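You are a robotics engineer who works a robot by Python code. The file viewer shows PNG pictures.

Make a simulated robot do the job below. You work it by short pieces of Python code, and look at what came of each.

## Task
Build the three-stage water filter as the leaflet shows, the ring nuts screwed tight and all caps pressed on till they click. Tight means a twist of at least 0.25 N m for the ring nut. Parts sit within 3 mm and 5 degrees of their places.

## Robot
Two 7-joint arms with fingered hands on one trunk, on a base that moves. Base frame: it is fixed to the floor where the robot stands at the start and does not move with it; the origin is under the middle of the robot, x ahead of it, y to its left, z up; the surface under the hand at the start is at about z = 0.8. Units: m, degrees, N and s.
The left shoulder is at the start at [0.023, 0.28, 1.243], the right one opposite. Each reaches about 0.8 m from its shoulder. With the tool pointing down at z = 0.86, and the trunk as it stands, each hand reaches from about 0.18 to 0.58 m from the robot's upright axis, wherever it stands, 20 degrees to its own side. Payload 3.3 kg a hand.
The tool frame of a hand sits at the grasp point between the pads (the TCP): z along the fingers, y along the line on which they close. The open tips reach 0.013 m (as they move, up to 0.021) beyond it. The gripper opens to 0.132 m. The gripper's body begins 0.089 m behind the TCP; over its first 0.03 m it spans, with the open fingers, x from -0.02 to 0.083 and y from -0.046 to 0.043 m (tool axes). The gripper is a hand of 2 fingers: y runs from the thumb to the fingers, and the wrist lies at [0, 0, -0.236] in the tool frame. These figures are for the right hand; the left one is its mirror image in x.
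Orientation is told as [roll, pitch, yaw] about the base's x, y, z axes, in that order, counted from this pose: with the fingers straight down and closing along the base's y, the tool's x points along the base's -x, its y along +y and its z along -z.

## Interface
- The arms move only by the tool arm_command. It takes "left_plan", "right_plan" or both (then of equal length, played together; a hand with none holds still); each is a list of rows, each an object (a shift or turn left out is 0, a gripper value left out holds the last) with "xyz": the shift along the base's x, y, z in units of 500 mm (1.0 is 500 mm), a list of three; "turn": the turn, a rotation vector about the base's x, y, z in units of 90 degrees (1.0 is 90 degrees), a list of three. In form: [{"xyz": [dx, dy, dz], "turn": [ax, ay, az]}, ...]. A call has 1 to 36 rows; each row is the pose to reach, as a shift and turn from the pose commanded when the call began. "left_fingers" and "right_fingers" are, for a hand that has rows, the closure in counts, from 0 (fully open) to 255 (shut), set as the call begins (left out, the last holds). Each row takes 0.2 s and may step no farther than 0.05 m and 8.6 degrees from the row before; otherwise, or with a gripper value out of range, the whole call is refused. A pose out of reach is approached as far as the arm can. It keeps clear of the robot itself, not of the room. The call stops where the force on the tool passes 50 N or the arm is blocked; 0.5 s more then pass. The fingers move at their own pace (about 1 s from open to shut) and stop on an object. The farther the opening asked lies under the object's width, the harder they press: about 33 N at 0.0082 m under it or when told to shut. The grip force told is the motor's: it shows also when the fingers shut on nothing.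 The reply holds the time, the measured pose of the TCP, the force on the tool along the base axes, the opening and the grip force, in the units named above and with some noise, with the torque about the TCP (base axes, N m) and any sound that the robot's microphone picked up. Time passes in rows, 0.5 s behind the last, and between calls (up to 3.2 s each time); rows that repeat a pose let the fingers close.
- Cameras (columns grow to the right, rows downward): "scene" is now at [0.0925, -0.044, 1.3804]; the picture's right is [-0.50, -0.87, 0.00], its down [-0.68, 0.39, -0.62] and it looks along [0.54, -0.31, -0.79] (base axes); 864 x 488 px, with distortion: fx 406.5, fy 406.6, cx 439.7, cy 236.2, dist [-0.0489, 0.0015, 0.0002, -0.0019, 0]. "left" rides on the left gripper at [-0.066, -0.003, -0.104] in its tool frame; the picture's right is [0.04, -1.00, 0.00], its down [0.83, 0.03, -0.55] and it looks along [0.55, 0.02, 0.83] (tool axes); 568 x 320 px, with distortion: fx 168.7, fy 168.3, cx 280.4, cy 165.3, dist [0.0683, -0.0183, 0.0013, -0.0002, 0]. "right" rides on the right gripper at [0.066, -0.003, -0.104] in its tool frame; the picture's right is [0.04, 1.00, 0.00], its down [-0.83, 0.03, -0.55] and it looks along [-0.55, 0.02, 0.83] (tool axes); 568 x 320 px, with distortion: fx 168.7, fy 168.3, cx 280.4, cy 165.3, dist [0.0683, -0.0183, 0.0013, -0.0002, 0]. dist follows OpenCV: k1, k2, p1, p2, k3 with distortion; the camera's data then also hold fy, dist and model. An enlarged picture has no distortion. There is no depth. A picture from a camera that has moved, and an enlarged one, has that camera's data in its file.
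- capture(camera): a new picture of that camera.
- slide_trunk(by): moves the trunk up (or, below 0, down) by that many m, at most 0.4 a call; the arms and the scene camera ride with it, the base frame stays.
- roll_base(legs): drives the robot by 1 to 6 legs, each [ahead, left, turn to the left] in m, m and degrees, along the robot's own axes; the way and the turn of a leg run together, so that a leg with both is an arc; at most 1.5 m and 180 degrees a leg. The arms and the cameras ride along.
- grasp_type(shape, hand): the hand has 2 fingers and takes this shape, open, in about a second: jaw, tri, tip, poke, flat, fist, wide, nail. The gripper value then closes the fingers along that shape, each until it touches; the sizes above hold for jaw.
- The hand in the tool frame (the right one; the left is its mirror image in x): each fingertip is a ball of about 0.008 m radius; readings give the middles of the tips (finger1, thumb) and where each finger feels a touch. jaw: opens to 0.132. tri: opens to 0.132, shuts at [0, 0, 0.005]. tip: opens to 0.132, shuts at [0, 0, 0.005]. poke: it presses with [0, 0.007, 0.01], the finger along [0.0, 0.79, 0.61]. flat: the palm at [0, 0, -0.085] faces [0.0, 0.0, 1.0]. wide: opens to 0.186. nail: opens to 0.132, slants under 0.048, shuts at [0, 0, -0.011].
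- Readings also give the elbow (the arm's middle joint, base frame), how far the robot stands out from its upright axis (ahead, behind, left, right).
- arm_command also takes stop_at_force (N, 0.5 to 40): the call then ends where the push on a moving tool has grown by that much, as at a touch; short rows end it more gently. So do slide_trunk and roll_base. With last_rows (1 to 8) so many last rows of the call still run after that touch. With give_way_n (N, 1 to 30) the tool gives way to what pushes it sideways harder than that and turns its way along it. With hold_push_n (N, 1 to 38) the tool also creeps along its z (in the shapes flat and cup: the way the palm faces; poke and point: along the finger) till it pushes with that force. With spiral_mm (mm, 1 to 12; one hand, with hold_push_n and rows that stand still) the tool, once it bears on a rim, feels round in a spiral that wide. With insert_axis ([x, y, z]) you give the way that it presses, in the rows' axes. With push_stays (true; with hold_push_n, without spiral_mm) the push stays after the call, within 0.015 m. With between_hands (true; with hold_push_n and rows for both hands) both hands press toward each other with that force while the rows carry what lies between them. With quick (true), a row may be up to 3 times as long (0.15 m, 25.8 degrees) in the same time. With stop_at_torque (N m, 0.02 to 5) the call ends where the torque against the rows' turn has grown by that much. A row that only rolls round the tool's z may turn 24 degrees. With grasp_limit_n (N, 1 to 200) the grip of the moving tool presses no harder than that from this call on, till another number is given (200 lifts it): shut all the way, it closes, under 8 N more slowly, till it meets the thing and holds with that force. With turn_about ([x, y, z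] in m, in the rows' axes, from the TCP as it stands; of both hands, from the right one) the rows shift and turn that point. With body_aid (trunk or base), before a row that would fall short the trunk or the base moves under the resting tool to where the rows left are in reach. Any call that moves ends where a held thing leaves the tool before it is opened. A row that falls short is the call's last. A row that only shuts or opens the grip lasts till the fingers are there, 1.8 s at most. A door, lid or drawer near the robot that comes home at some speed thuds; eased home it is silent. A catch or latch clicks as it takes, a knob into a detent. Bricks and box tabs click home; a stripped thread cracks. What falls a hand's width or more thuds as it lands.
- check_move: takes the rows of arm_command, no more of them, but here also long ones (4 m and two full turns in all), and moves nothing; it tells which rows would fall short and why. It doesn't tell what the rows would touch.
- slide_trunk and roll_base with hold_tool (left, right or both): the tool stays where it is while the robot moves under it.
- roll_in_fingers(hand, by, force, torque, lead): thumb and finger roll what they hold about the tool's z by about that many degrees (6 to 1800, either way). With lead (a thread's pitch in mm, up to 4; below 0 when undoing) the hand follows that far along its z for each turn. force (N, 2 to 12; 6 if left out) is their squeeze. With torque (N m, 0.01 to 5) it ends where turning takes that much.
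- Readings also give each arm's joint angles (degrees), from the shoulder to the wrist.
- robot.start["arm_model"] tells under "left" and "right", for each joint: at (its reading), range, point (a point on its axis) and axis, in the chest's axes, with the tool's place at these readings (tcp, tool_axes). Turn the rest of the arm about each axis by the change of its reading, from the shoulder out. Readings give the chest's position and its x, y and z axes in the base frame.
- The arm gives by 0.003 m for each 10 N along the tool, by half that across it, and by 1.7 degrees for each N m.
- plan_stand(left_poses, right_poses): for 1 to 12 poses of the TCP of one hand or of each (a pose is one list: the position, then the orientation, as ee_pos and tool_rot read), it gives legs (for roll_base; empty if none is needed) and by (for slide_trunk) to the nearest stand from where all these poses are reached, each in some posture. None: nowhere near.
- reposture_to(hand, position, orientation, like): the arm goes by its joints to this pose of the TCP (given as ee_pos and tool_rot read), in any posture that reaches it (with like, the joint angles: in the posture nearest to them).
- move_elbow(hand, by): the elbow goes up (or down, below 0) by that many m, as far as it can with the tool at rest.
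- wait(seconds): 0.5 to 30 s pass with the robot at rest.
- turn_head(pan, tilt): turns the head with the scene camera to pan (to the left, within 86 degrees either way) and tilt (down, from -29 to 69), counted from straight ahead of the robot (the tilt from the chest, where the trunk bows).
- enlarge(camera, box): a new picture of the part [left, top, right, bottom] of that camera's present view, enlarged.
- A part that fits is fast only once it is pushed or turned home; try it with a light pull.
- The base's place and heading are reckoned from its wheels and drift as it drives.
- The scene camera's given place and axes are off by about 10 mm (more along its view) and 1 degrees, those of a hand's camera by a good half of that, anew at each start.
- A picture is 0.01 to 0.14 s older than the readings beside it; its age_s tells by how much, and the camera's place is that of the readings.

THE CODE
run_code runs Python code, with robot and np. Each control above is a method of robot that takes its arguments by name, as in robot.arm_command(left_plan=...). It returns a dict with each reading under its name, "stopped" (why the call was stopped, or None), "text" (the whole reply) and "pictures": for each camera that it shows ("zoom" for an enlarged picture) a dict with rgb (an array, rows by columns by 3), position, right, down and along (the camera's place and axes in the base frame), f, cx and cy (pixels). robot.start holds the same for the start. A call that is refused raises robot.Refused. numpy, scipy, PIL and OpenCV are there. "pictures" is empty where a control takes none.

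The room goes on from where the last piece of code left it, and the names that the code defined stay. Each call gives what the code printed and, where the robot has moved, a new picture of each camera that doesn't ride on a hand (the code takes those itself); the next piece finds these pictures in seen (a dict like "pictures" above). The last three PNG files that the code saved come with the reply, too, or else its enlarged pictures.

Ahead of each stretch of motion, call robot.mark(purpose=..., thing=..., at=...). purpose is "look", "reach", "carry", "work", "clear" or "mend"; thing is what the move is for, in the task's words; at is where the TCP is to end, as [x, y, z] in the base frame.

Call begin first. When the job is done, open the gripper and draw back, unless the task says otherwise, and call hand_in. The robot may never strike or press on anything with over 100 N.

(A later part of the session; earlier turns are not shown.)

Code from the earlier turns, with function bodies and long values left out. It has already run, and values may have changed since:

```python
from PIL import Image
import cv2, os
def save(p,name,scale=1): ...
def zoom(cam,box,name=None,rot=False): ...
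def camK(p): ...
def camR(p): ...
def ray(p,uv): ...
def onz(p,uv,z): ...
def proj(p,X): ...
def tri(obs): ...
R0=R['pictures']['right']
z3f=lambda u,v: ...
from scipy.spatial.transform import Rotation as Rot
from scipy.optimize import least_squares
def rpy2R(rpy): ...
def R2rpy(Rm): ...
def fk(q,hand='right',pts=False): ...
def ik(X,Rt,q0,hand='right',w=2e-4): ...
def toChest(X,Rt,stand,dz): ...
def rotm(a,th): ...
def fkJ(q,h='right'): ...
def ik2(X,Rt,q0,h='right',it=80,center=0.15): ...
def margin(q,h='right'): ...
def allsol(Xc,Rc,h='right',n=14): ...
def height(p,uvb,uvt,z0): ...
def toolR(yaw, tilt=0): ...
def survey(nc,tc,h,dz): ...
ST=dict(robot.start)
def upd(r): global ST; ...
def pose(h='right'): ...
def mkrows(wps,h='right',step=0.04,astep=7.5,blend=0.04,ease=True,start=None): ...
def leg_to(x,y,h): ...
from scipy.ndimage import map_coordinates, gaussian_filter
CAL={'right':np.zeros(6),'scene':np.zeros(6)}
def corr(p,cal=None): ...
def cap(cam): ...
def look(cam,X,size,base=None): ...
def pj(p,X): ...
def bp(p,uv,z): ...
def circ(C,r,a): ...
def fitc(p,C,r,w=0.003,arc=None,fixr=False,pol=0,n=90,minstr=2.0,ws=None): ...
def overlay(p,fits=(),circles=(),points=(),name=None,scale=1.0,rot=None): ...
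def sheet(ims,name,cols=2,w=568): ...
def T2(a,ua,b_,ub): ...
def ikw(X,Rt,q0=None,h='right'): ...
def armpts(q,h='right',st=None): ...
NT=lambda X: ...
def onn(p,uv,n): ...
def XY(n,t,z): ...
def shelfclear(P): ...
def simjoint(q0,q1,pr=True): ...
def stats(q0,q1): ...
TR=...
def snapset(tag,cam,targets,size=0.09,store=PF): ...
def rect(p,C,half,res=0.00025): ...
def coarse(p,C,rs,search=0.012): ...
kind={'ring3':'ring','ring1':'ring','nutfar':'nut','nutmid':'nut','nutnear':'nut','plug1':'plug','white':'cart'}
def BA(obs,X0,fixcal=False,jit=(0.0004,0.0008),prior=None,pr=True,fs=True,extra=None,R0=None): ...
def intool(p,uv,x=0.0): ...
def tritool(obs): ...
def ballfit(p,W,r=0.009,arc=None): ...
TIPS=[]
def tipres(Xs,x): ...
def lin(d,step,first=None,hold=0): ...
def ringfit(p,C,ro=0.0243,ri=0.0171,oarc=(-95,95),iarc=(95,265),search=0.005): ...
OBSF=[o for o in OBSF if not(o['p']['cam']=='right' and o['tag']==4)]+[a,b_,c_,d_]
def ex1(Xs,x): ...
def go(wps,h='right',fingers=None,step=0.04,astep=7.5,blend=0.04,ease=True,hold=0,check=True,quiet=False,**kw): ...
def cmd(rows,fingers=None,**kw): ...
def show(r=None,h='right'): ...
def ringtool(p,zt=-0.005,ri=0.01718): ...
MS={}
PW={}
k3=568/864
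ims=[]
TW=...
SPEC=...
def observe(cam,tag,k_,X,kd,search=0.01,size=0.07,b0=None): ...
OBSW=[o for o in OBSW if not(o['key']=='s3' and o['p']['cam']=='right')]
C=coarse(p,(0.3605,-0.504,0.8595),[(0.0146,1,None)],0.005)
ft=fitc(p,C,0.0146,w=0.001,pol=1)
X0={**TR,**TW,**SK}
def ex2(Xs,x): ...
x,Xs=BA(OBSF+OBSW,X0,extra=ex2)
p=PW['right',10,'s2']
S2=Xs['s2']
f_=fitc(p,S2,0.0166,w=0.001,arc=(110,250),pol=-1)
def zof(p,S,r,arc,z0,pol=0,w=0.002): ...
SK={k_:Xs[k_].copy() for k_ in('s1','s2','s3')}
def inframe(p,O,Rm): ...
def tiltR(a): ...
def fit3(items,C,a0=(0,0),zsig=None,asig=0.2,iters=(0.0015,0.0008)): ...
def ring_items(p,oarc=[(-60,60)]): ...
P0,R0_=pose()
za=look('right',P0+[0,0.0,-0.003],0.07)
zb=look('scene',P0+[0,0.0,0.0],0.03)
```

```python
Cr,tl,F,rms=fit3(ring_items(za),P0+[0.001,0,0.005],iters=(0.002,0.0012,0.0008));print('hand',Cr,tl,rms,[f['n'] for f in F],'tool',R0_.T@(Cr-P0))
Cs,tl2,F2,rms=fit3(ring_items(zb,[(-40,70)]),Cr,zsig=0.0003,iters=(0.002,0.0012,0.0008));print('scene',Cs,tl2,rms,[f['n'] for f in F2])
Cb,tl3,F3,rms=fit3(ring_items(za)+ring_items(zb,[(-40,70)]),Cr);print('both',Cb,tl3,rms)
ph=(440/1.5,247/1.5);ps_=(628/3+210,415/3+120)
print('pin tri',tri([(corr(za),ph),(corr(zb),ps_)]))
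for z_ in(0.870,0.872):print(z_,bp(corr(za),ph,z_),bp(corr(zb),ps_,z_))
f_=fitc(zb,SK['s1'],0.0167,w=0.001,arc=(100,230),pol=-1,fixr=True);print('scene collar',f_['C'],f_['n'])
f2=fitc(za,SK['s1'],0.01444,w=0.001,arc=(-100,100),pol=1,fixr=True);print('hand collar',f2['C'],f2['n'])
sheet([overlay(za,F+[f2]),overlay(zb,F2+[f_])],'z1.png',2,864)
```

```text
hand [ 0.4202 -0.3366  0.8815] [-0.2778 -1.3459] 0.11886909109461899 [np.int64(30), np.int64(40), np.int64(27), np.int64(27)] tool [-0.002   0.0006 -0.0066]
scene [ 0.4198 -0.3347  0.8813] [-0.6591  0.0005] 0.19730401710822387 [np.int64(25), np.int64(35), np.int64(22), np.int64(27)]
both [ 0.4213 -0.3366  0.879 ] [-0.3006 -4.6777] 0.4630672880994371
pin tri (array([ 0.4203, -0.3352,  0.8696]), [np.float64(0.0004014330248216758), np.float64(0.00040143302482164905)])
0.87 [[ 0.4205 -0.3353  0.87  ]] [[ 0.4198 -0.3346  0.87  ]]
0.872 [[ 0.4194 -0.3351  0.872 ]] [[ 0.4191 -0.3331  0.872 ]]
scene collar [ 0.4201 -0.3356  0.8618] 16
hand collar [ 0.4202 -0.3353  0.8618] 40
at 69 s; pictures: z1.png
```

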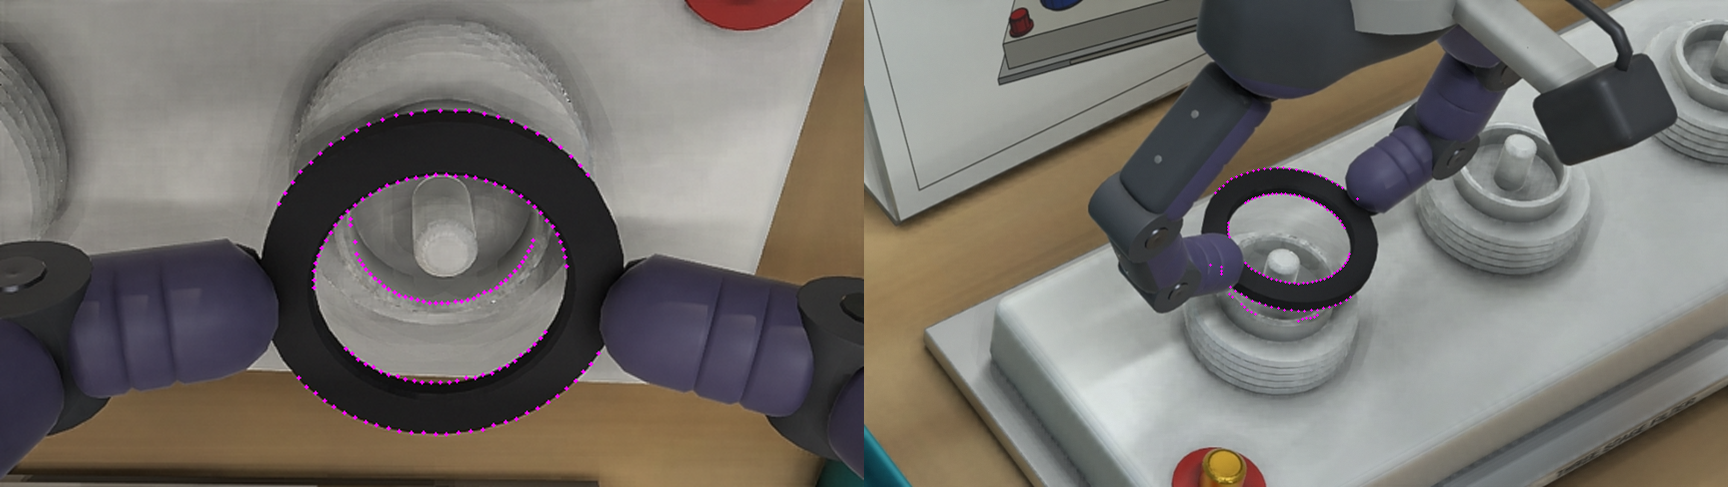

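```python
def ring_vs_socket(S,zt=0.0051,name='z1.png'):
    P0,R0_=pose()
    za=look('right',P0+[0,0.0,-0.003],0.07);zb=look('scene',P0+[0,0.0,0.0],0.03)
    Cr,tl,F,rms=fit3(ring_items(za),P0+[0.002,0,zt],zsig=0.0001,iters=(0.002,0.0012,0.0008));print('hand ring',Cr,tl,round(rms,2))
    Cs,tl2,F2,rms=fit3(ring_items(zb,[(-40,70)]),Cr,zsig=0.0001,iters=(0.002,0.0012,0.0008));print('scene ring',Cs,tl2,round(rms,2))
    f1=fitc(za,S,0.01444,w=0.0012,arc=(-110,110),pol=1,fixr=True);f2=fitc(zb,S,0.01444,w=0.0012,arc=(-110,110),pol=1,fixr=True)
    print('collar',f1['C'],f1['n'],f2['C'],f2['n']);d1=(f1['C']-Cr)[:2];d2=(f2['C']-Cs)[:2];print('move mm',d1*1e3,d2*1e3)
    im=overlay(zb,F2+[f2]);sheet([overlay(za,F+[f1],scale=1.5),im[120:370,210:654]],name,2,864)
    return d1,d2
r=cmd(lin([-0.0008,0.0015,-0.0125],0.005))
d1,d2=ring_vs_socket(SK['s1'])
```

```text
t 69.8  | ee_pos=[0.4192, -0.3337, 0.8626] tool_rot=[0.3, -0.1, -18.0] wrist_force=[0.1, 0.1, -0.4] wrist_torque=[0.01, 0.04, -0.01] finger_gap=0.041 finger_force=5.4 fingertips=[[0.0001, 0.0291, -0.0104], [-0.0006, -0.0297, -0.0112]] touch=[[0.0011, 0.0247, -0.0032], [-0.001, -0.0231, -0.0045]] joint angles=[100.6, 64.7, -124.2, 107.5, -64.3, -3.5, 48.0]
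hand ring [ 0.4202 -0.3324  0.8677] [-0.1643 -1.3305] 0.12
scene ring [ 0.4196 -0.3323  0.8676] [-0.6987 -0.1544] 0.2
collar [ 0.4202 -0.334   0.8618] 40 [ 0.4194 -0.3339  0.8618] 36
move mm [ 0.0213 -1.6037] [-0.1296 -1.619 ]
at 70 s; pictures: scene, z1.png
```

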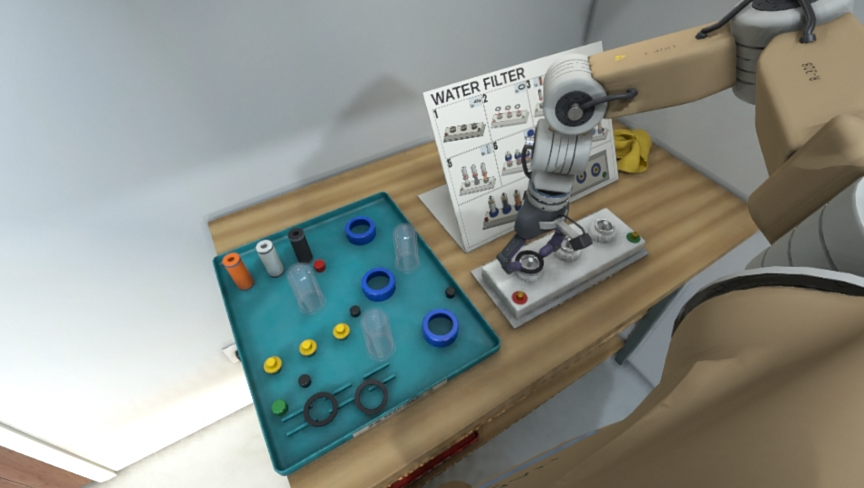

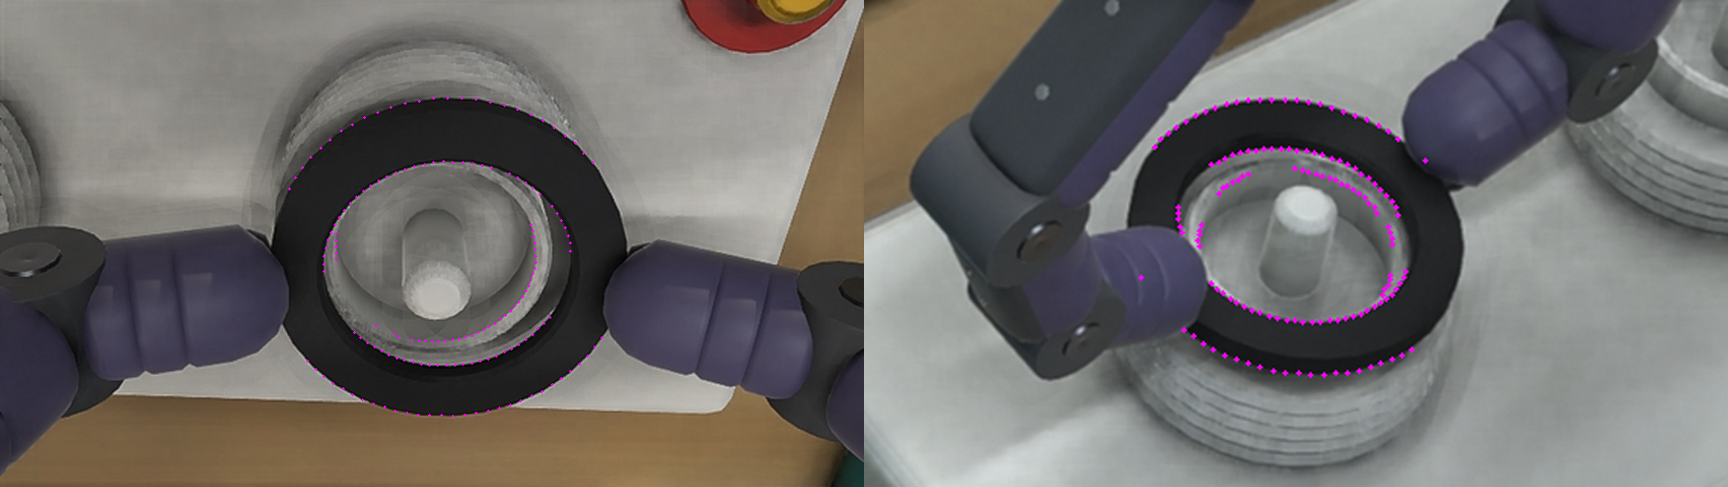

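```python
for i in range(4):
    r=robot.capture(camera='right');p=r['pictures']['right'];print(p['position'],p['along'],p['age_s'],[k for k in r if k!='pictures'][:5])
print(za['position'])
def tcp_from_cam(p):
    Rc_t=np.array([[0.04,1,0],[-0.83,0.03,-0.55],[-0.55,0.02,0.83]])
    return None
p=R0;Rt=rpy2R(robot.start['right_tool_rot']);print(Rt.T@(np.array(p['position'])-robot.start['right_ee_pos']),camR(p)@Rt)
import json;print(open('now.json').read()[:900])
```

```text
[ 0.3544 -0.3141  0.9666] [ 0.5341 -0.1463 -0.8327] 0.031 ['stopped', 'text', 'taken']
[ 0.3544 -0.3141  0.9666] [ 0.5341 -0.1463 -0.8327] 0.031 ['stopped', 'text', 'taken']
[ 0.3544 -0.3141  0.9666] [ 0.5341 -0.1463 -0.8327] 0.031 ['stopped', 'text', 'taken']
[ 0.3544 -0.3141  0.9666] [ 0.5341 -0.1463 -0.8327] 0.031 ['stopped', 'text', 'taken']
[ 0.3543 -0.3181  0.9805]
[ 0.0664 -0.0024 -0.1037] [[ 0.0401  0.9992  0.0003]
 [-0.8319  0.0337 -0.5538]
 [-0.5534  0.0219  0.8327]]
{"scene": "pics/285_scene"}
at 70 s; pictures: none, as the robot has not moved
```

```python
MO=np.array([0.0662,-0.0027,-0.1039]);MC=camR(R0)@rpy2R(robot.start['right_tool_rot'])
u_,_,vt_=np.linalg.svd(MC);MC=u_@vt_
def tcp_of(p):
    Rm=camR(p);u_,_,vt_=np.linalg.svd(Rm);Rt=(u_@vt_).T@MC;return np.array(p['position'])-Rt@MO,Rt
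p=cap('right');print(tcp_of(p)[0],R2rpy(tcp_of(p)[1]))
print(ST['chest position'],ST['chest axes'],ST['robot x, y, heading'],cap('scene')['position'])
r=upd(robot.wait(seconds=0.5));show(r);print(ST['chest position'],ST['chest axes'],ST['robot x, y, heading'])
p=cap('right');print(tcp_of(p)[0],R2rpy(tcp_of(p)[1]),cap('scene')['position'])
d1,d2=ring_vs_socket(SK['s1'])
```

```text
[ 0.4183 -0.3315  0.8627] [  0.2223   0.0121 -17.9289]
[0.1894, 0.1486, 1.2486] [[0.9822, -0.187, -0.0164], [0.187, 0.9824, 0.0003], [0.016, -0.0034, 0.9999]] [0.1819, 0.1521, -10.8] [0.2602 0.079  1.3914]
t 70.3  | ee_pos=[0.4193, -0.3337, 0.8628] tool_rot=[0.3, -0.1, -18.0] wrist_force=[-0.5, -0.6, -0.6] mean force=[-0.28, 0.04, -0.04] wrist_torque=[0.0, 0.0, 0.01] finger_gap=0.041 finger_force=4.7 fingertips=[[0.0001, 0.0291, -0.0104], [-0.0006, -0.0297, -0.0112]] touch=[[0.0009, 0.025, -0.0036], [-0.0008, -0.0227, -0.0037]] joint angles=[100.6, 64.7, -124.2, 107.6, -64.3, -3.5, 48.0]
[0.1894, 0.1486, 1.2486] [[0.9822, -0.187, -0.0164], [0.187, 0.9824, 0.0003], [0.016, -0.0034, 0.9999]] [0.1819, 0.1521, -10.8]
[ 0.4184 -0.3315  0.8629] [  0.2371  -0.0117 -17.9236] [0.2602 0.079  1.3914]
hand ring [ 0.4202 -0.3324  0.8679] [-0.1631 -1.3812] 0.12
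scene ring [ 0.4196 -0.3324  0.8678] [-0.7177 -0.1742] 0.2
collar [ 0.4202 -0.334   0.8618] 46 [ 0.4194 -0.3339  0.8618] 34
move mm [-0.0758 -1.5525] [-0.2242 -1.5787]
at 70 s; pictures: scene, z1.png
```

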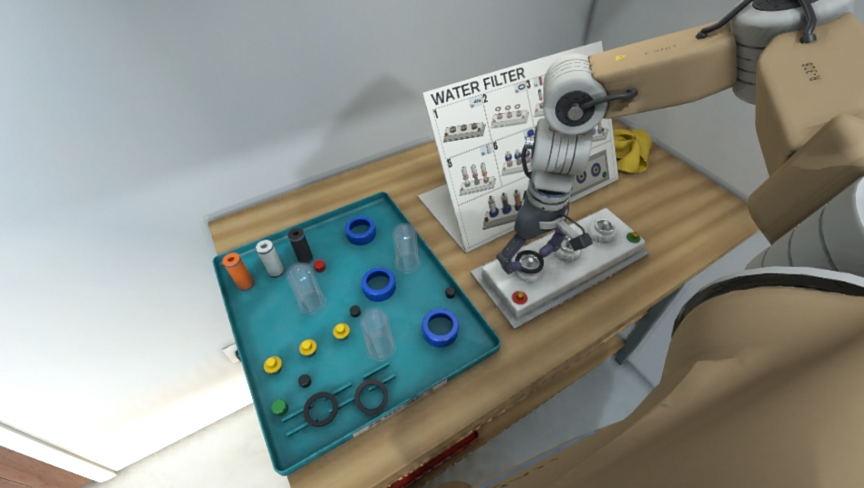

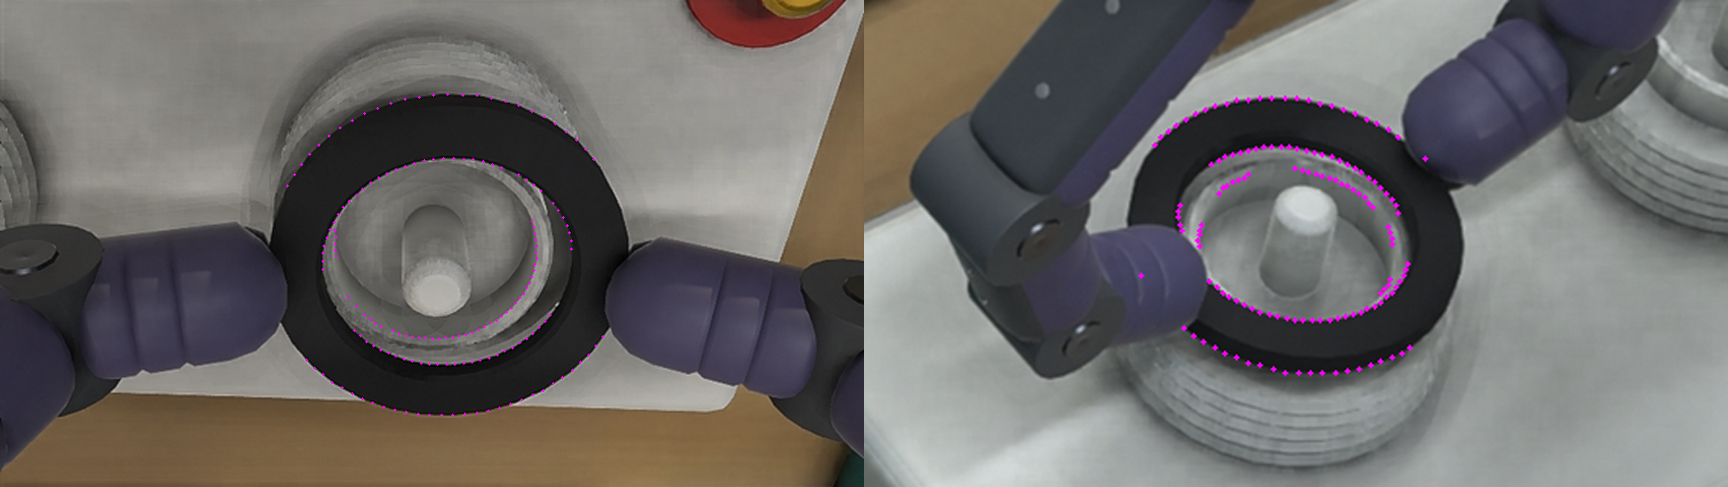

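```python
r=cmd(lin([-0.0001,-0.0015,-0.001],0.003))
d1,d2=ring_vs_socket(SK['s1'])
```

```text
t 71.0  | ee_pos=[0.4165, -0.3359, 0.8616] tool_rot=[0.3, -0.1, -18.0] wrist_force=[0.3, -0.3, 0.2] wrist_torque=[0.02, 0.01, 0.0] finger_gap=0.041 finger_force=4.6 fingertips=[[0.0001, 0.0291, -0.0104], [-0.0006, -0.0297, -0.0112]] touch=[[0.001, 0.0252, -0.0033], [-0.0013, -0.0228, -0.0045]] joint angles=[100.6, 65.0, -124.2, 107.3, -64.2, -3.4, 47.6]
hand ring [ 0.4192 -0.3352  0.867 ] [-0.3029 -2.3594] 0.14
scene ring [ 0.4191 -0.3344  0.867 ] [-0.8859 -0.1515] 0.19
collar [ 0.4197 -0.335   0.8618] 53 [ 0.4193 -0.3338  0.8618] 45
move mm [0.5251 0.2786] [0.2652 0.5244]
at 71 s; pictures: scene, z1.png
```

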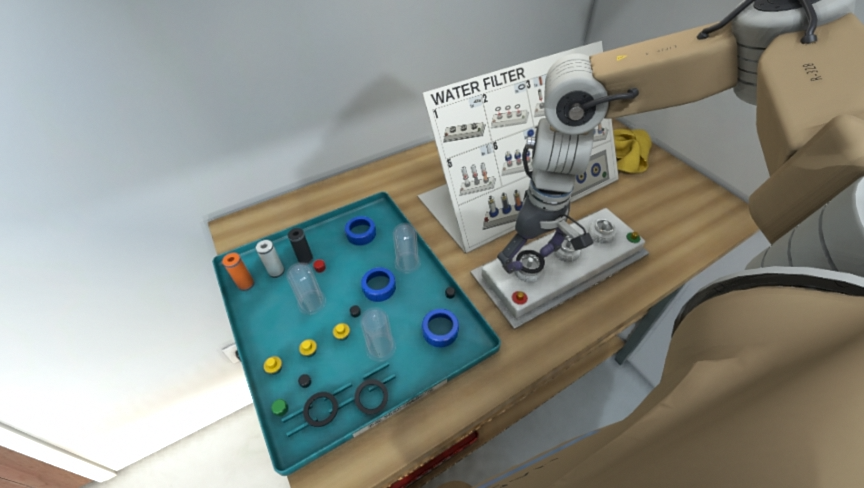

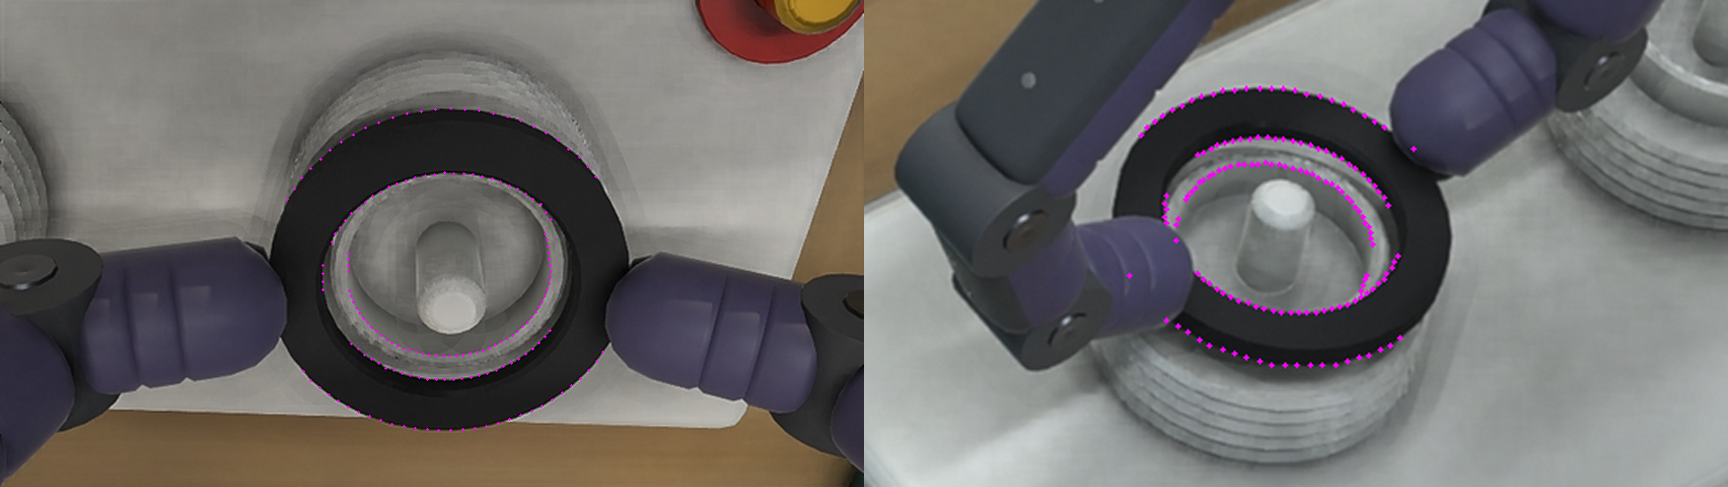

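```python
rows=[{'xyz':[0.0004/0.5,0.0003/0.5,-z_/0.5]} for z_ in(0.001,0.002,0.003,0.0045,0.006,0.0072,0.0082)]
r=cmd(rows,stop_at_force=2.5)
P0,R0_=pose()
za=look('right',P0+[0,0.0,-0.003],0.07);zb=look('scene',P0+[0,0.0,0.0],0.03);sheet([za['rgb'],zb['rgb'][120:370,210:654]],'z1.png',2,864)
```

```text
t 72.8  | ee_pos=[0.4182, -0.3339, 0.8527] tool_rot=[0.3, -0.1, -18.0] wrist_force=[-0.2, -0.1, 0.3] wrist_torque=[0.0, -0.02, 0.0] finger_gap=0.041 finger_force=4.7 fingertips=[[0.0001, 0.0291, -0.0104], [-0.0006, -0.0297, -0.0112]] touch=[[0.0025, 0.0251, -0.0025], [-0.0023, -0.0226, -0.0039]] joint angles=[97.6, 64.7, -122.2, 106.3, -63.8, -4.3, 46.9]
at 73 s; pictures: scene, z1.png
```

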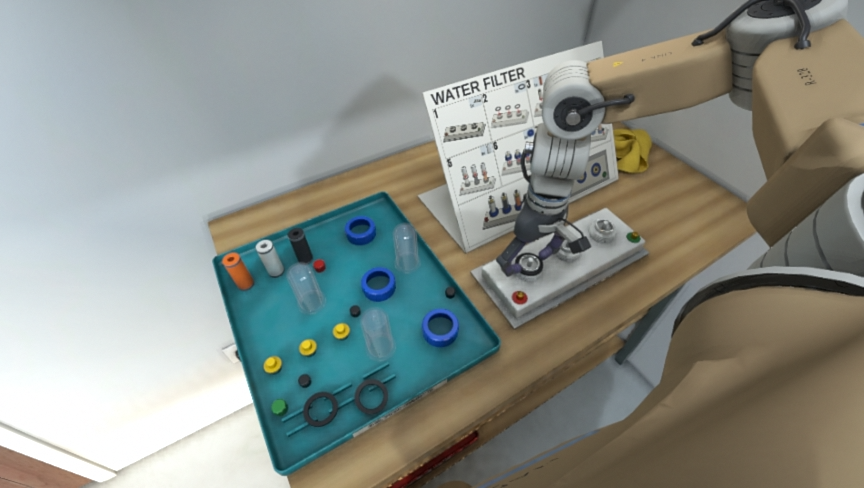

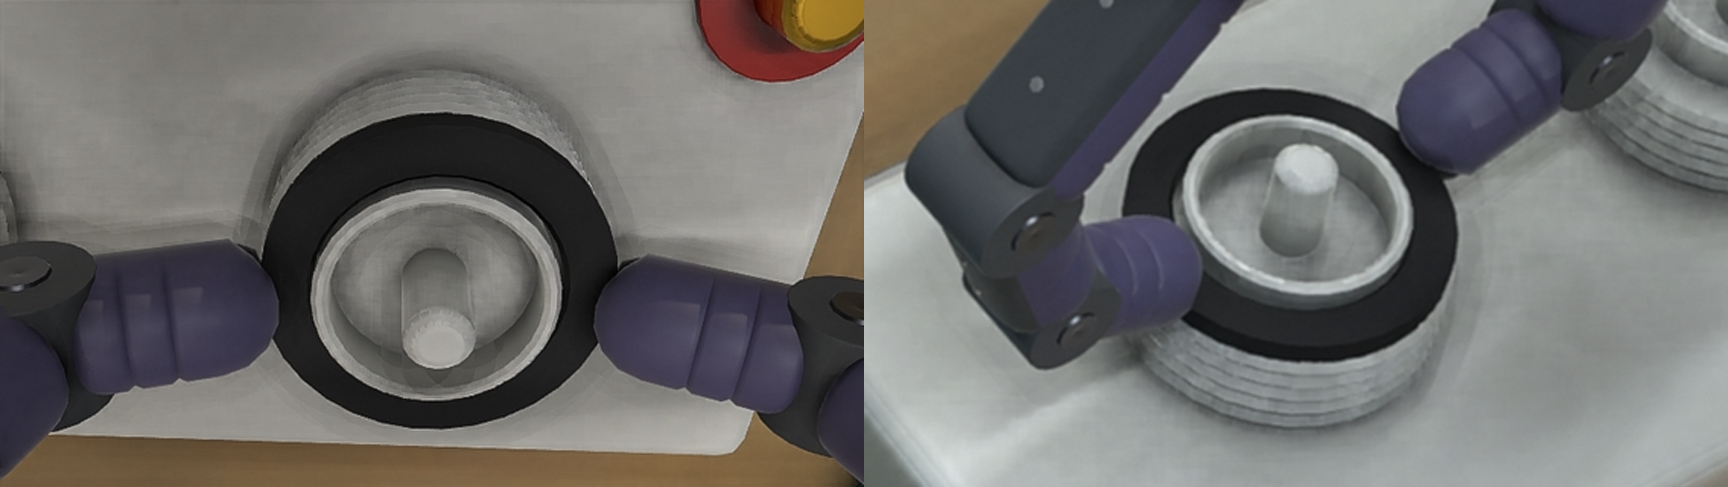

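```python
Sc=corr(cap('scene'))
RG={}
ims=[]
for k_,uv,z_ in[('ring1',(321,409),0.8125),('ring2',(371,397),0.811)]:
    C=onz(Sc,uv,z_);p=look('scene',C,0.05)
    C=coarse(p,C,[(0.0244,1,None),(0.0172,-1,None)],0.005)
    Cr,tl,F,rms=fit3(ring_items(p,[(-80,80)]),C,zsig=0.0005,iters=(0.003,0.002,0.0012,0.0008));RG[k_]=(Cr,tl);print(k_,Cr,tl,rms,[int(f['n']) for f in F]);ims.append(overlay(p,F))
    if k_=='ring1': pr1=p
sheet(ims,'z1.png',1,1100)
```

```text
ring1 [0.5147 0.0493 0.8127] [-0.0873 -1.1721] 0.07822113206208277 [36, 35, 27, 23]
ring2 [ 0.4733 -0.0114  0.8115] [ -4.367  -13.8834] 0.060407759889303914 [32, 42, 27, 26]
at 73 s; pictures: z1.png
```

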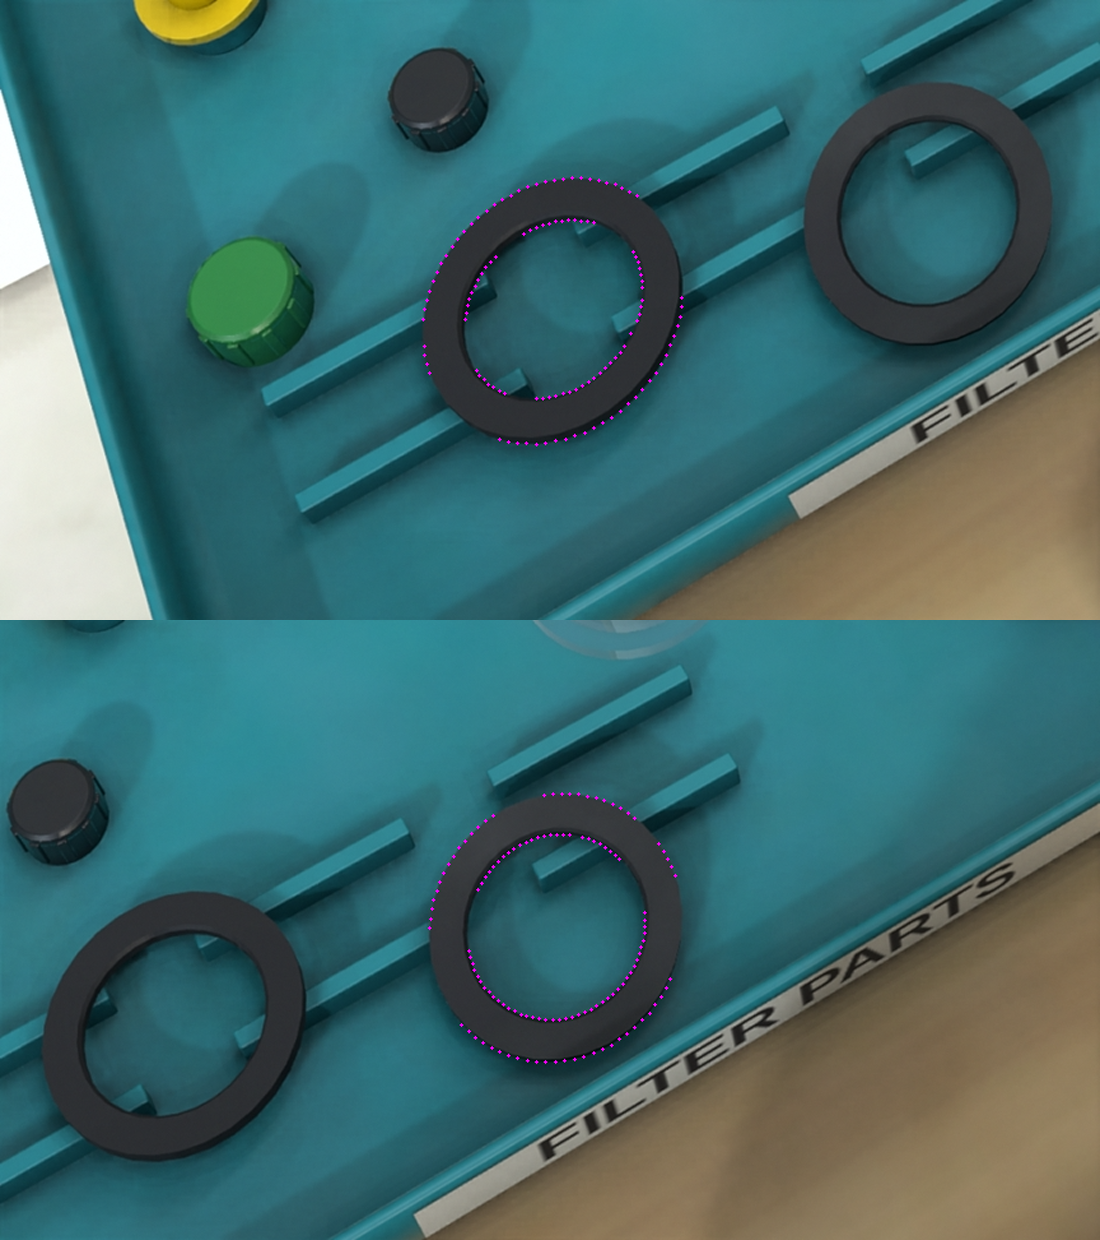

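```python
k4=864/1100;pr2=p
print('ring1 rails',(NT(bp(corr(pr1),np.array([(265,393),(300,500),(778,110),(615,322),(520,372)])*k4,0.811))-NT(RG['ring1'][0]))[:,:2])
print('ring2 rails',(NT(bp(corr(pr2),np.array([(537,868-620),(733,760-620),(425,935-620),(492,778-620)])*k4,0.811))-NT(RG['ring2'][0]))[:,:2])
print('left wall',(NT(bp(corr(pr1),np.array([(20,100),(160,590)])*k4,0.823))-NT(RG['ring1'][0]))[:,:2],'front',(NT(bp(corr(pr2),np.array([(330,1205-620),(1000,850-620)])*k4,0.823))-NT(RG['ring2'][0]))[:,:2])
print('bowl near',onz(Sc,(380,347),0.806))
robot.mark(purpose='clear',thing='seal ring on the first socket',at=[P0[0],P0[1],0.9])
r=cmd([{'xyz':[0,0,0]}],fingers=161,grasp_limit_n=200)
C2=np.array([0.4733,-0.0114,0.8135]);C2=onz(corr(pr2),pj(corr(pr2),RG['ring2'][0])[0],0.8135)
R2=toolR(-17.6,14.5)
robot.mark(purpose='reach',thing='second seal ring',at=C2.tolist())
Xh=C2-R2[:,2]*0.03
r=go([((P0[0],P0[1],0.905),None),((0.425,-0.17,0.925),toolR(-17.6,7)),((0.43,-0.02,0.915),R2),(Xh,R2)],step=0.04,blend=0.035)
b0=cap('right');save(b0,'r.png',2)
```

```text
ring1 rails [[ 0.0133  0.0528]
 [-0.009   0.0528]
 [ 0.0133 -0.0527]
 [-0.0091 -0.0092]
 [-0.0084  0.0097]]
ring2 rails [[ 0.0121 -0.0014]
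 [ 0.0115 -0.0447]
 [ 0.0114  0.0228]
 [ 0.0335 -0.0013]]
left wall [[ 0.0887  0.0765]
 [-0.0159  0.077 ]] front [[-0.0295  0.0567]
 [-0.0368 -0.0795]]
bowl near [ 0.5232 -0.0752  0.806 ]
t 73.8  | ee_pos=[0.4183, -0.3338, 0.8527] tool_rot=[0.3, -0.1, -18.0] wrist_force=[1.0, -1.0, 0.5] mean force=[-0.47, -0.19, 0.25] wrist_torque=[0.0, -0.01, 0.04] finger_gap=0.0489 finger_force=0.0 fingertips=[[-0.0001, 0.0326, -0.0096], [0.0003, -0.0332, -0.0102]] joint angles=[97.6, 64.7, -122.2, 106.3, -63.8, -4.3, 47.0]
t 77.5  | ee_pos=[0.4672, -0.0109, 0.8424] tool_rot=[-0.4, -14.6, -17.7] wrist_force=[-0.4, 0.1, 0.3] wrist_torque=[0.02, -0.01, 0.03] finger_gap=0.0489 finger_force=0.1 fingertips=[[-0.0003, 0.0322, -0.0111], [0.0003, -0.0332, -0.0102]] joint angles=[94.3, -3.5, -123.8, 114.4, -65.6, -22.5, 123.2]
at 78 s; pictures: scene, r.png
```

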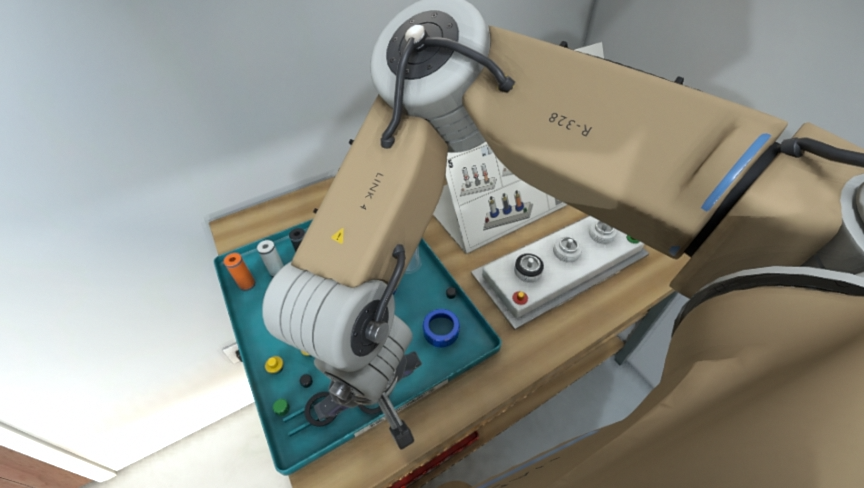

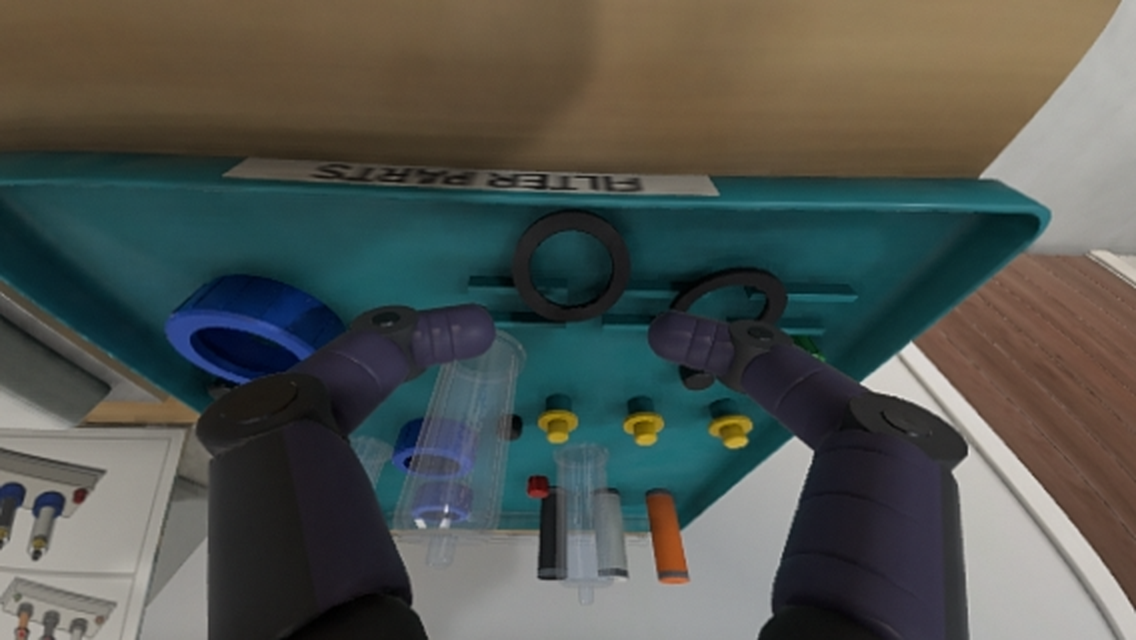

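```python
def tipfit(p,t,side):
    """circle through the inner outline of a fingertip; side=+1 finger (picture right)"""
    P,Rt=tcp_of(p);pc=corr(p);W=P+Rt@np.array(t);u=pj(pc,W)[0];rp=0.0087*p['f']/np.dot(W-pc['position'],pc['along'])
    img=gaussian_filter(p['rgb'].astype(float),(1,1,0));pur=(img[...,2]-img[...,1])/(img.sum(2)+30)*(img[...,0]>img[...,1]*0.97)
    E=[]
    for a in np.radians(np.linspace(-65,75,30)):
        d=np.array([-side*np.cos(a),np.sin(a)]);s=np.arange(0.6*rp,1.45*rp,0.25);Q=u+s[:,None]*d
        v=map_coordinates(pur,[Q[:,1],Q[:,0]],order=1);th=0.5*np.median(v[:12]);i=np.argmax(v<th)
        if i>0:E.append(Q[i])
    E=np.array(E);s=least_squares(lambda x:np.r_[np.linalg.norm(E-x[:2],axis=1)-x[2],(x[2]-rp)*0.3],np.r_[u,rp],loss='soft_l1')
    return s.x,u,rp,E
def tipcheck(p,tips):
    im=overlay(p);out=[]
    for t,side in zip(tips,(1,-1)):
        x_,u,rp,E=tipfit(p,t,side);print(np.round(x_,1),'pred',np.round(u,1),round(rp,1));out.append(x_[:2])
        cv2.circle(im,(int(x_[0]),int(x_[1])),int(x_[2]),(255,255,0),1)
        for e in E: cv2.circle(im,(int(e[0]),int(e[1])),1,(255,0,0),-1)
    return im,out
im1,o1=tipcheck(za,[[0.0001,0.0291,-0.0104],[-0.0006,-0.0297,-0.0112]]);zsock=za
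P0,R0_=pose()
za=look('right',P0+R0_@[0,0,0.008],0.075)
im2,o2=tipcheck(za,ST['right_fingertips'])
Cr,tl,F,rms=fit3(ring_items(za,[(-80,80)]),C2,a0=np.radians(RG['ring2'][1]),iters=(0.003,0.002,0.0012,0.0008));Pc,Rcm=tcp_of(za);print(Cr,tl,rms,'tool',Rcm.T@(Cr-Pc),'tcp',Pc,P0)
sheet([im1,im2,overlay(za,F)],'z1.png',2,800)
```

```text
[429.7 209.5  38.2] pred [436.5 200.2] 43.6
[141.4 202.3  40.8] pred [140.  199.9] 44.2
[442.6 216.4  35.3] pred [449.1 210.3] 42.5
[124.4 208.2  39.9] pred [128.8 199.6] 42.9
[ 0.472  -0.0126  0.8136] [ -4.4776 -14.237 ] 0.08962295743451838 tool [ 0.0025 -0.0004  0.0291] tcp [ 0.4675 -0.0105  0.8424] [ 0.4672 -0.0109  0.8424]
at 78 s; pictures: z1.png
```

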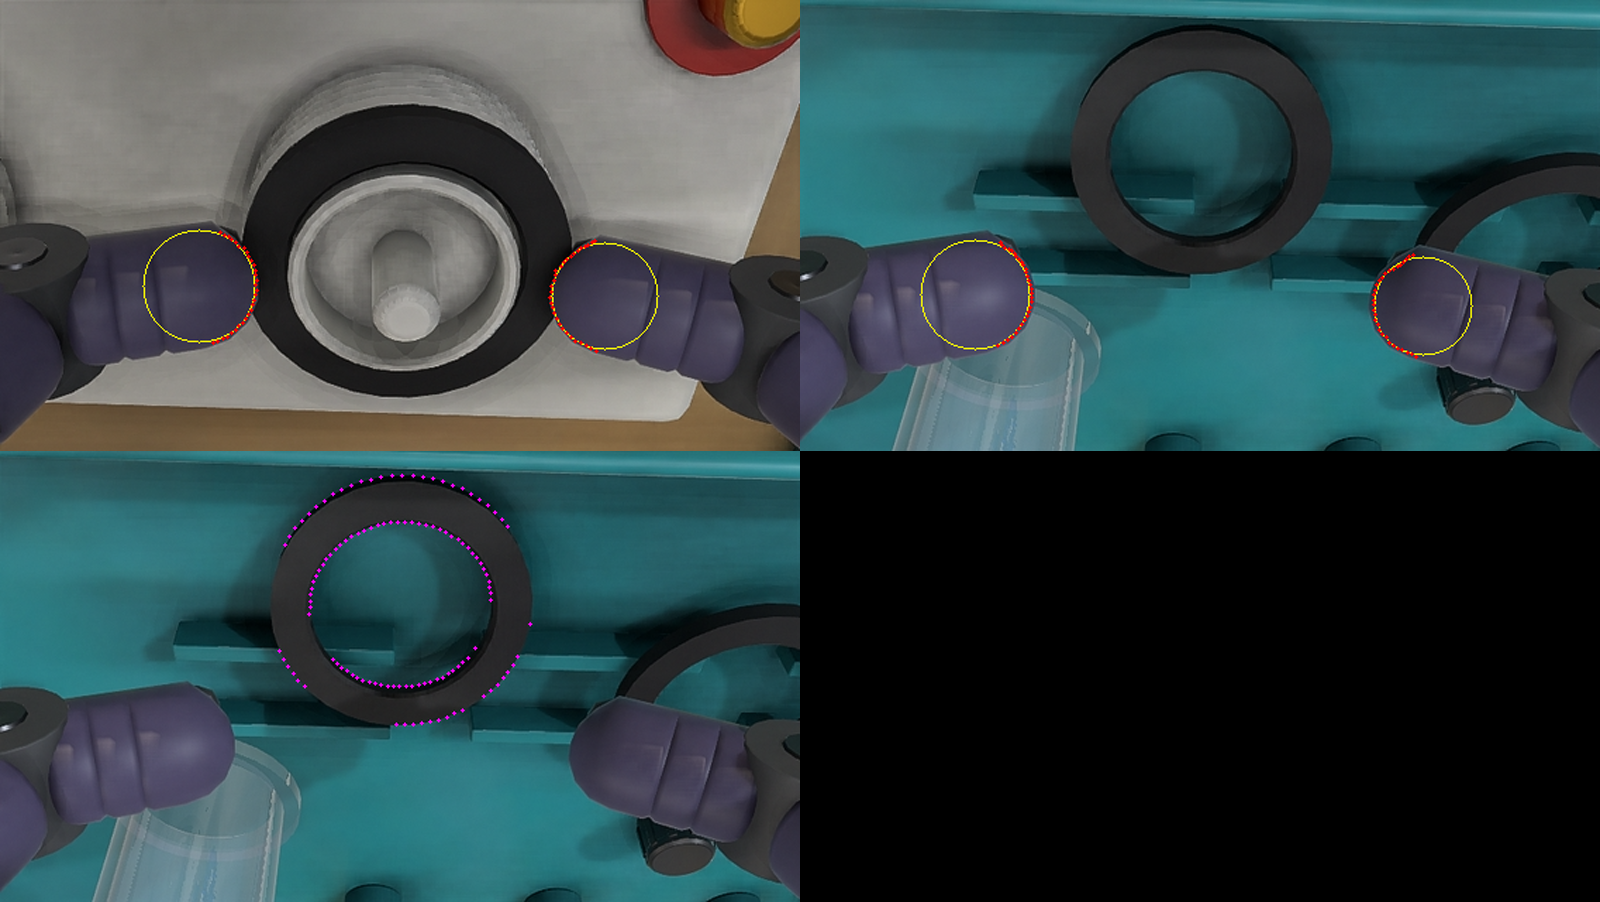

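```python
def addtip(p,tips,o,sg=3.0):
    P,Rt=tcp_of(p);TIPS.append((p,P+Rt@np.mean(tips,0),np.mean(o,0),sg))
p4,_,uv4,_=TIPS[0];TIPS=[]
P_,R_=tcp_of(p4);TIPS.append((p4,P_+R_@np.array([-0.0001,0,-0.01155]),uv4,2.5))
addtip(zsock,[[0.0001,0.0291,-0.0104],[-0.0006,-0.0297,-0.0112]],o1,2.0);addtip(za,ST['right_fingertips'],o2,2.0)
x,Xs=BA(OBSF+OBSW,X0,extra=ex2,jit=(0.0007,0.0008));print(np.round(tipres(Xs,x),1))
X0.update(Xs);CAL['right']=x[:6].copy();CAL['scene']=x[6:12].copy()
SK={k_:Xs[k_].copy() for k_ in('s1','s2','s3')}
def ring_in_tool(p,C,tl,oarc=[(-60,60)]):
    Cr,tl,F,rms=fit3(ring_items(p,oarc),C,a0=np.radians(tl),iters=(0.003,0.002,0.0012,0.0008));Pc,Rcm=tcp_of(p)
    return Rcm.T@(Cr-Pc),Cr,tl,rms,Rcm,F
print('held reference',ring_in_tool(zsock,np.r_[SK['s1'][:2],0.858],(0,0))[0])
t_,Cr,tl,rms,Rcm,F=ring_in_tool(za,C2,tl);print(t_,Cr,tl,rms)
```

```text
cost 194.6 n 1358
right rot deg [0.4937 0.0691 0.8056] shift mm [-3.785   3.4788  5.9511] sd [0.05 0.1  0.14] [0.3 0.3 0.9] fscale 0.002
scene rot deg [-0.1306 -0.2149  0.2171] shift mm [  1.3461  -0.7662 -16.5266] sd [0.05 0.11 0.13] [1.3 0.7 1.9] fscale -0.0017
  nutfar [ 0.7234 -0.228   0.8278] [0.9 0.8 0.5]
  nutfarW [ 0.7291 -0.2177  0.8278] [1.  1.1 0.8]
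  nutmid [ 0.6027 -0.1615  0.8283] [0.8 0.6 0.5]
  nutmidW [ 0.6072 -0.1528  0.8284] [0.9 0.9 0.8]
  nutnear [ 0.4642 -0.1659  0.8289] [0.9 0.7 0.6]
  nutnearW [ 0.4688 -0.1596  0.8288] [0.8 0.7 0.7]
  plug1 [0.6158 0.049  0.8212] [0.6 0.5 0.5]
  plug1W [0.6168 0.0578 0.8219] [1.2 1.1 0.8]
  ring3 [0.7239 0.0035 0.8072] [0.6 0.6 0.5]
  ring3b [ 0.7224 -0.0181  0.8072] [0.8 0.7 0.5]
  s1 [ 0.4188 -0.3332  0.8619] [0.8 0.7 0.8]
  s2 [ 0.3899 -0.4162  0.8618] [0.9 0.8 0.8]
  s3 [ 0.3609 -0.4992  0.8617] [1.1 1.  0.8]
  white [ 0.7737 -0.063   0.8776] [0.6 0.7 0.5]
  whiteW [ 0.7771 -0.0519  0.8777] [1.4 1.3 0.9]
 radii {('cart', 0): 0.00513, ('collar', 0): 0.0144, ('nut', 0): 0.02066, ('plug', 0): 0.013, ('ring', 0): 0.02438, ('ring', 1): 0.01722}
  jit ('right', 0) [ 0.003 -0.006 -0.038] [ 0.12 -0.4  -0.29]
  jit ('right', 1) [ 0.031 -0.035  0.007] [ 0.52  0.33 -0.33]
  jit ('right', 10) [-0.039  0.015  0.01 ] [0.08 0.44 0.26]
  jit ('right', 2) [-0.055  0.051  0.027] [ 0.24 -0.36  0.8 ]
  jit ('right', 3) [ 0.003  0.017 -0.008] [ 0.26  0.39 -0.52]
  jit ('right', 5) [ 0.05  -0.032 -0.001] [-0.86 -0.28 -0.06]
  jit ('scene', 0) [ 0.008 -0.01   0.005] [-0.44 -0.    0.03]
  jit ('scene', 10) [-0.017 -0.004 -0.016] [-0.08 -0.44 -0.25]
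  jit ('scene', 2) [-0.01  -0.001 -0.005] [-0.27  0.04  0.02]
  jit ('scene', 4) [-0.007  0.007 -0.003] [-0.44 -0.    0.41]
  jit ('scene', 5) [0.021 0.019 0.019] [ 0.86  0.28 -0.11]
 worst [(0.25, 'right', 5, 'ring3b'), (0.21, 'right', 5, 'ring3b'), (0.13, 'scene', 2, 'ring3'), (0.12, 'scene', 2, 'white')]
[ 0.3  0.2 -0.8  0.4  0.5 -0.5]
held reference [-0.0008  0.0005 -0.0061]
[0.0037 0.0007 0.0297] [ 0.4713 -0.0113  0.8128] [ -4.5071 -14.3473] 0.08937865105985315
at 78 s; pictures: none, as the robot has not moved
```

```python
d=Rcm@(t_-[0,-0.0004,-0.007]);print(d)
ax=Rcm[:,2];lat=d-ax*(d@ax);Lz=d@ax
rows=[{'xyz':((lat*f_+ax*z_)/0.5).tolist()} for f_,z_ in[(0.4,0.008),(0.9,0.018),(1,0.026)]]
r=cmd(rows)
r=cmd(lin(ax*(Lz-0.026),0.002),stop_at_force=3)
P0,R0_=pose();za=look('right',P0+R0_@[0,0,-0.005],0.07)
t_,Cr,tl,rms,Rcm,F=ring_in_tool(za,Cr,tl);print(t_,Cr,tl,rms);overlay(za,F,name='z1.png',scale=1.5)
```

```text
[ 0.0056 -0.0009 -0.0364]
t 78.4  | ee_pos=[0.4706, -0.0096, 0.8179] tool_rot=[-0.5, -14.6, -17.7] wrist_force=[0.2, -0.2, 0.1] wrist_torque=[-0.02, 0.03, 0.02] finger_gap=0.0489 finger_force=0.1 fingertips=[[-0.0003, 0.0322, -0.0111], [0.0003, -0.0332, -0.0102]] joint angles=[90.3, -4.0, -126.0, 109.7, -63.4, -24.8, 119.5]
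t 79.8  | ee_pos=[0.4721, -0.0108, 0.8074] tool_rot=[-0.4, -14.6, -17.7] wrist_force=[-0.1, 0.4, -0.3] wrist_torque=[-0.03, -0.01, 0.01] finger_gap=0.0489 finger_force=0.0 fingertips=[[-0.0003, 0.0322, -0.0111], [0.0003, -0.0332, -0.0102]] joint angles=[88.7, -3.9, -127.0, 107.8, -62.3, -25.7, 117.7]
[-0.001  -0.0013 -0.0062] [ 0.4711 -0.0113  0.8123] [ -4.438  -13.8019] 0.1332272955871083
at 80 s; pictures: scene, z1.png
```

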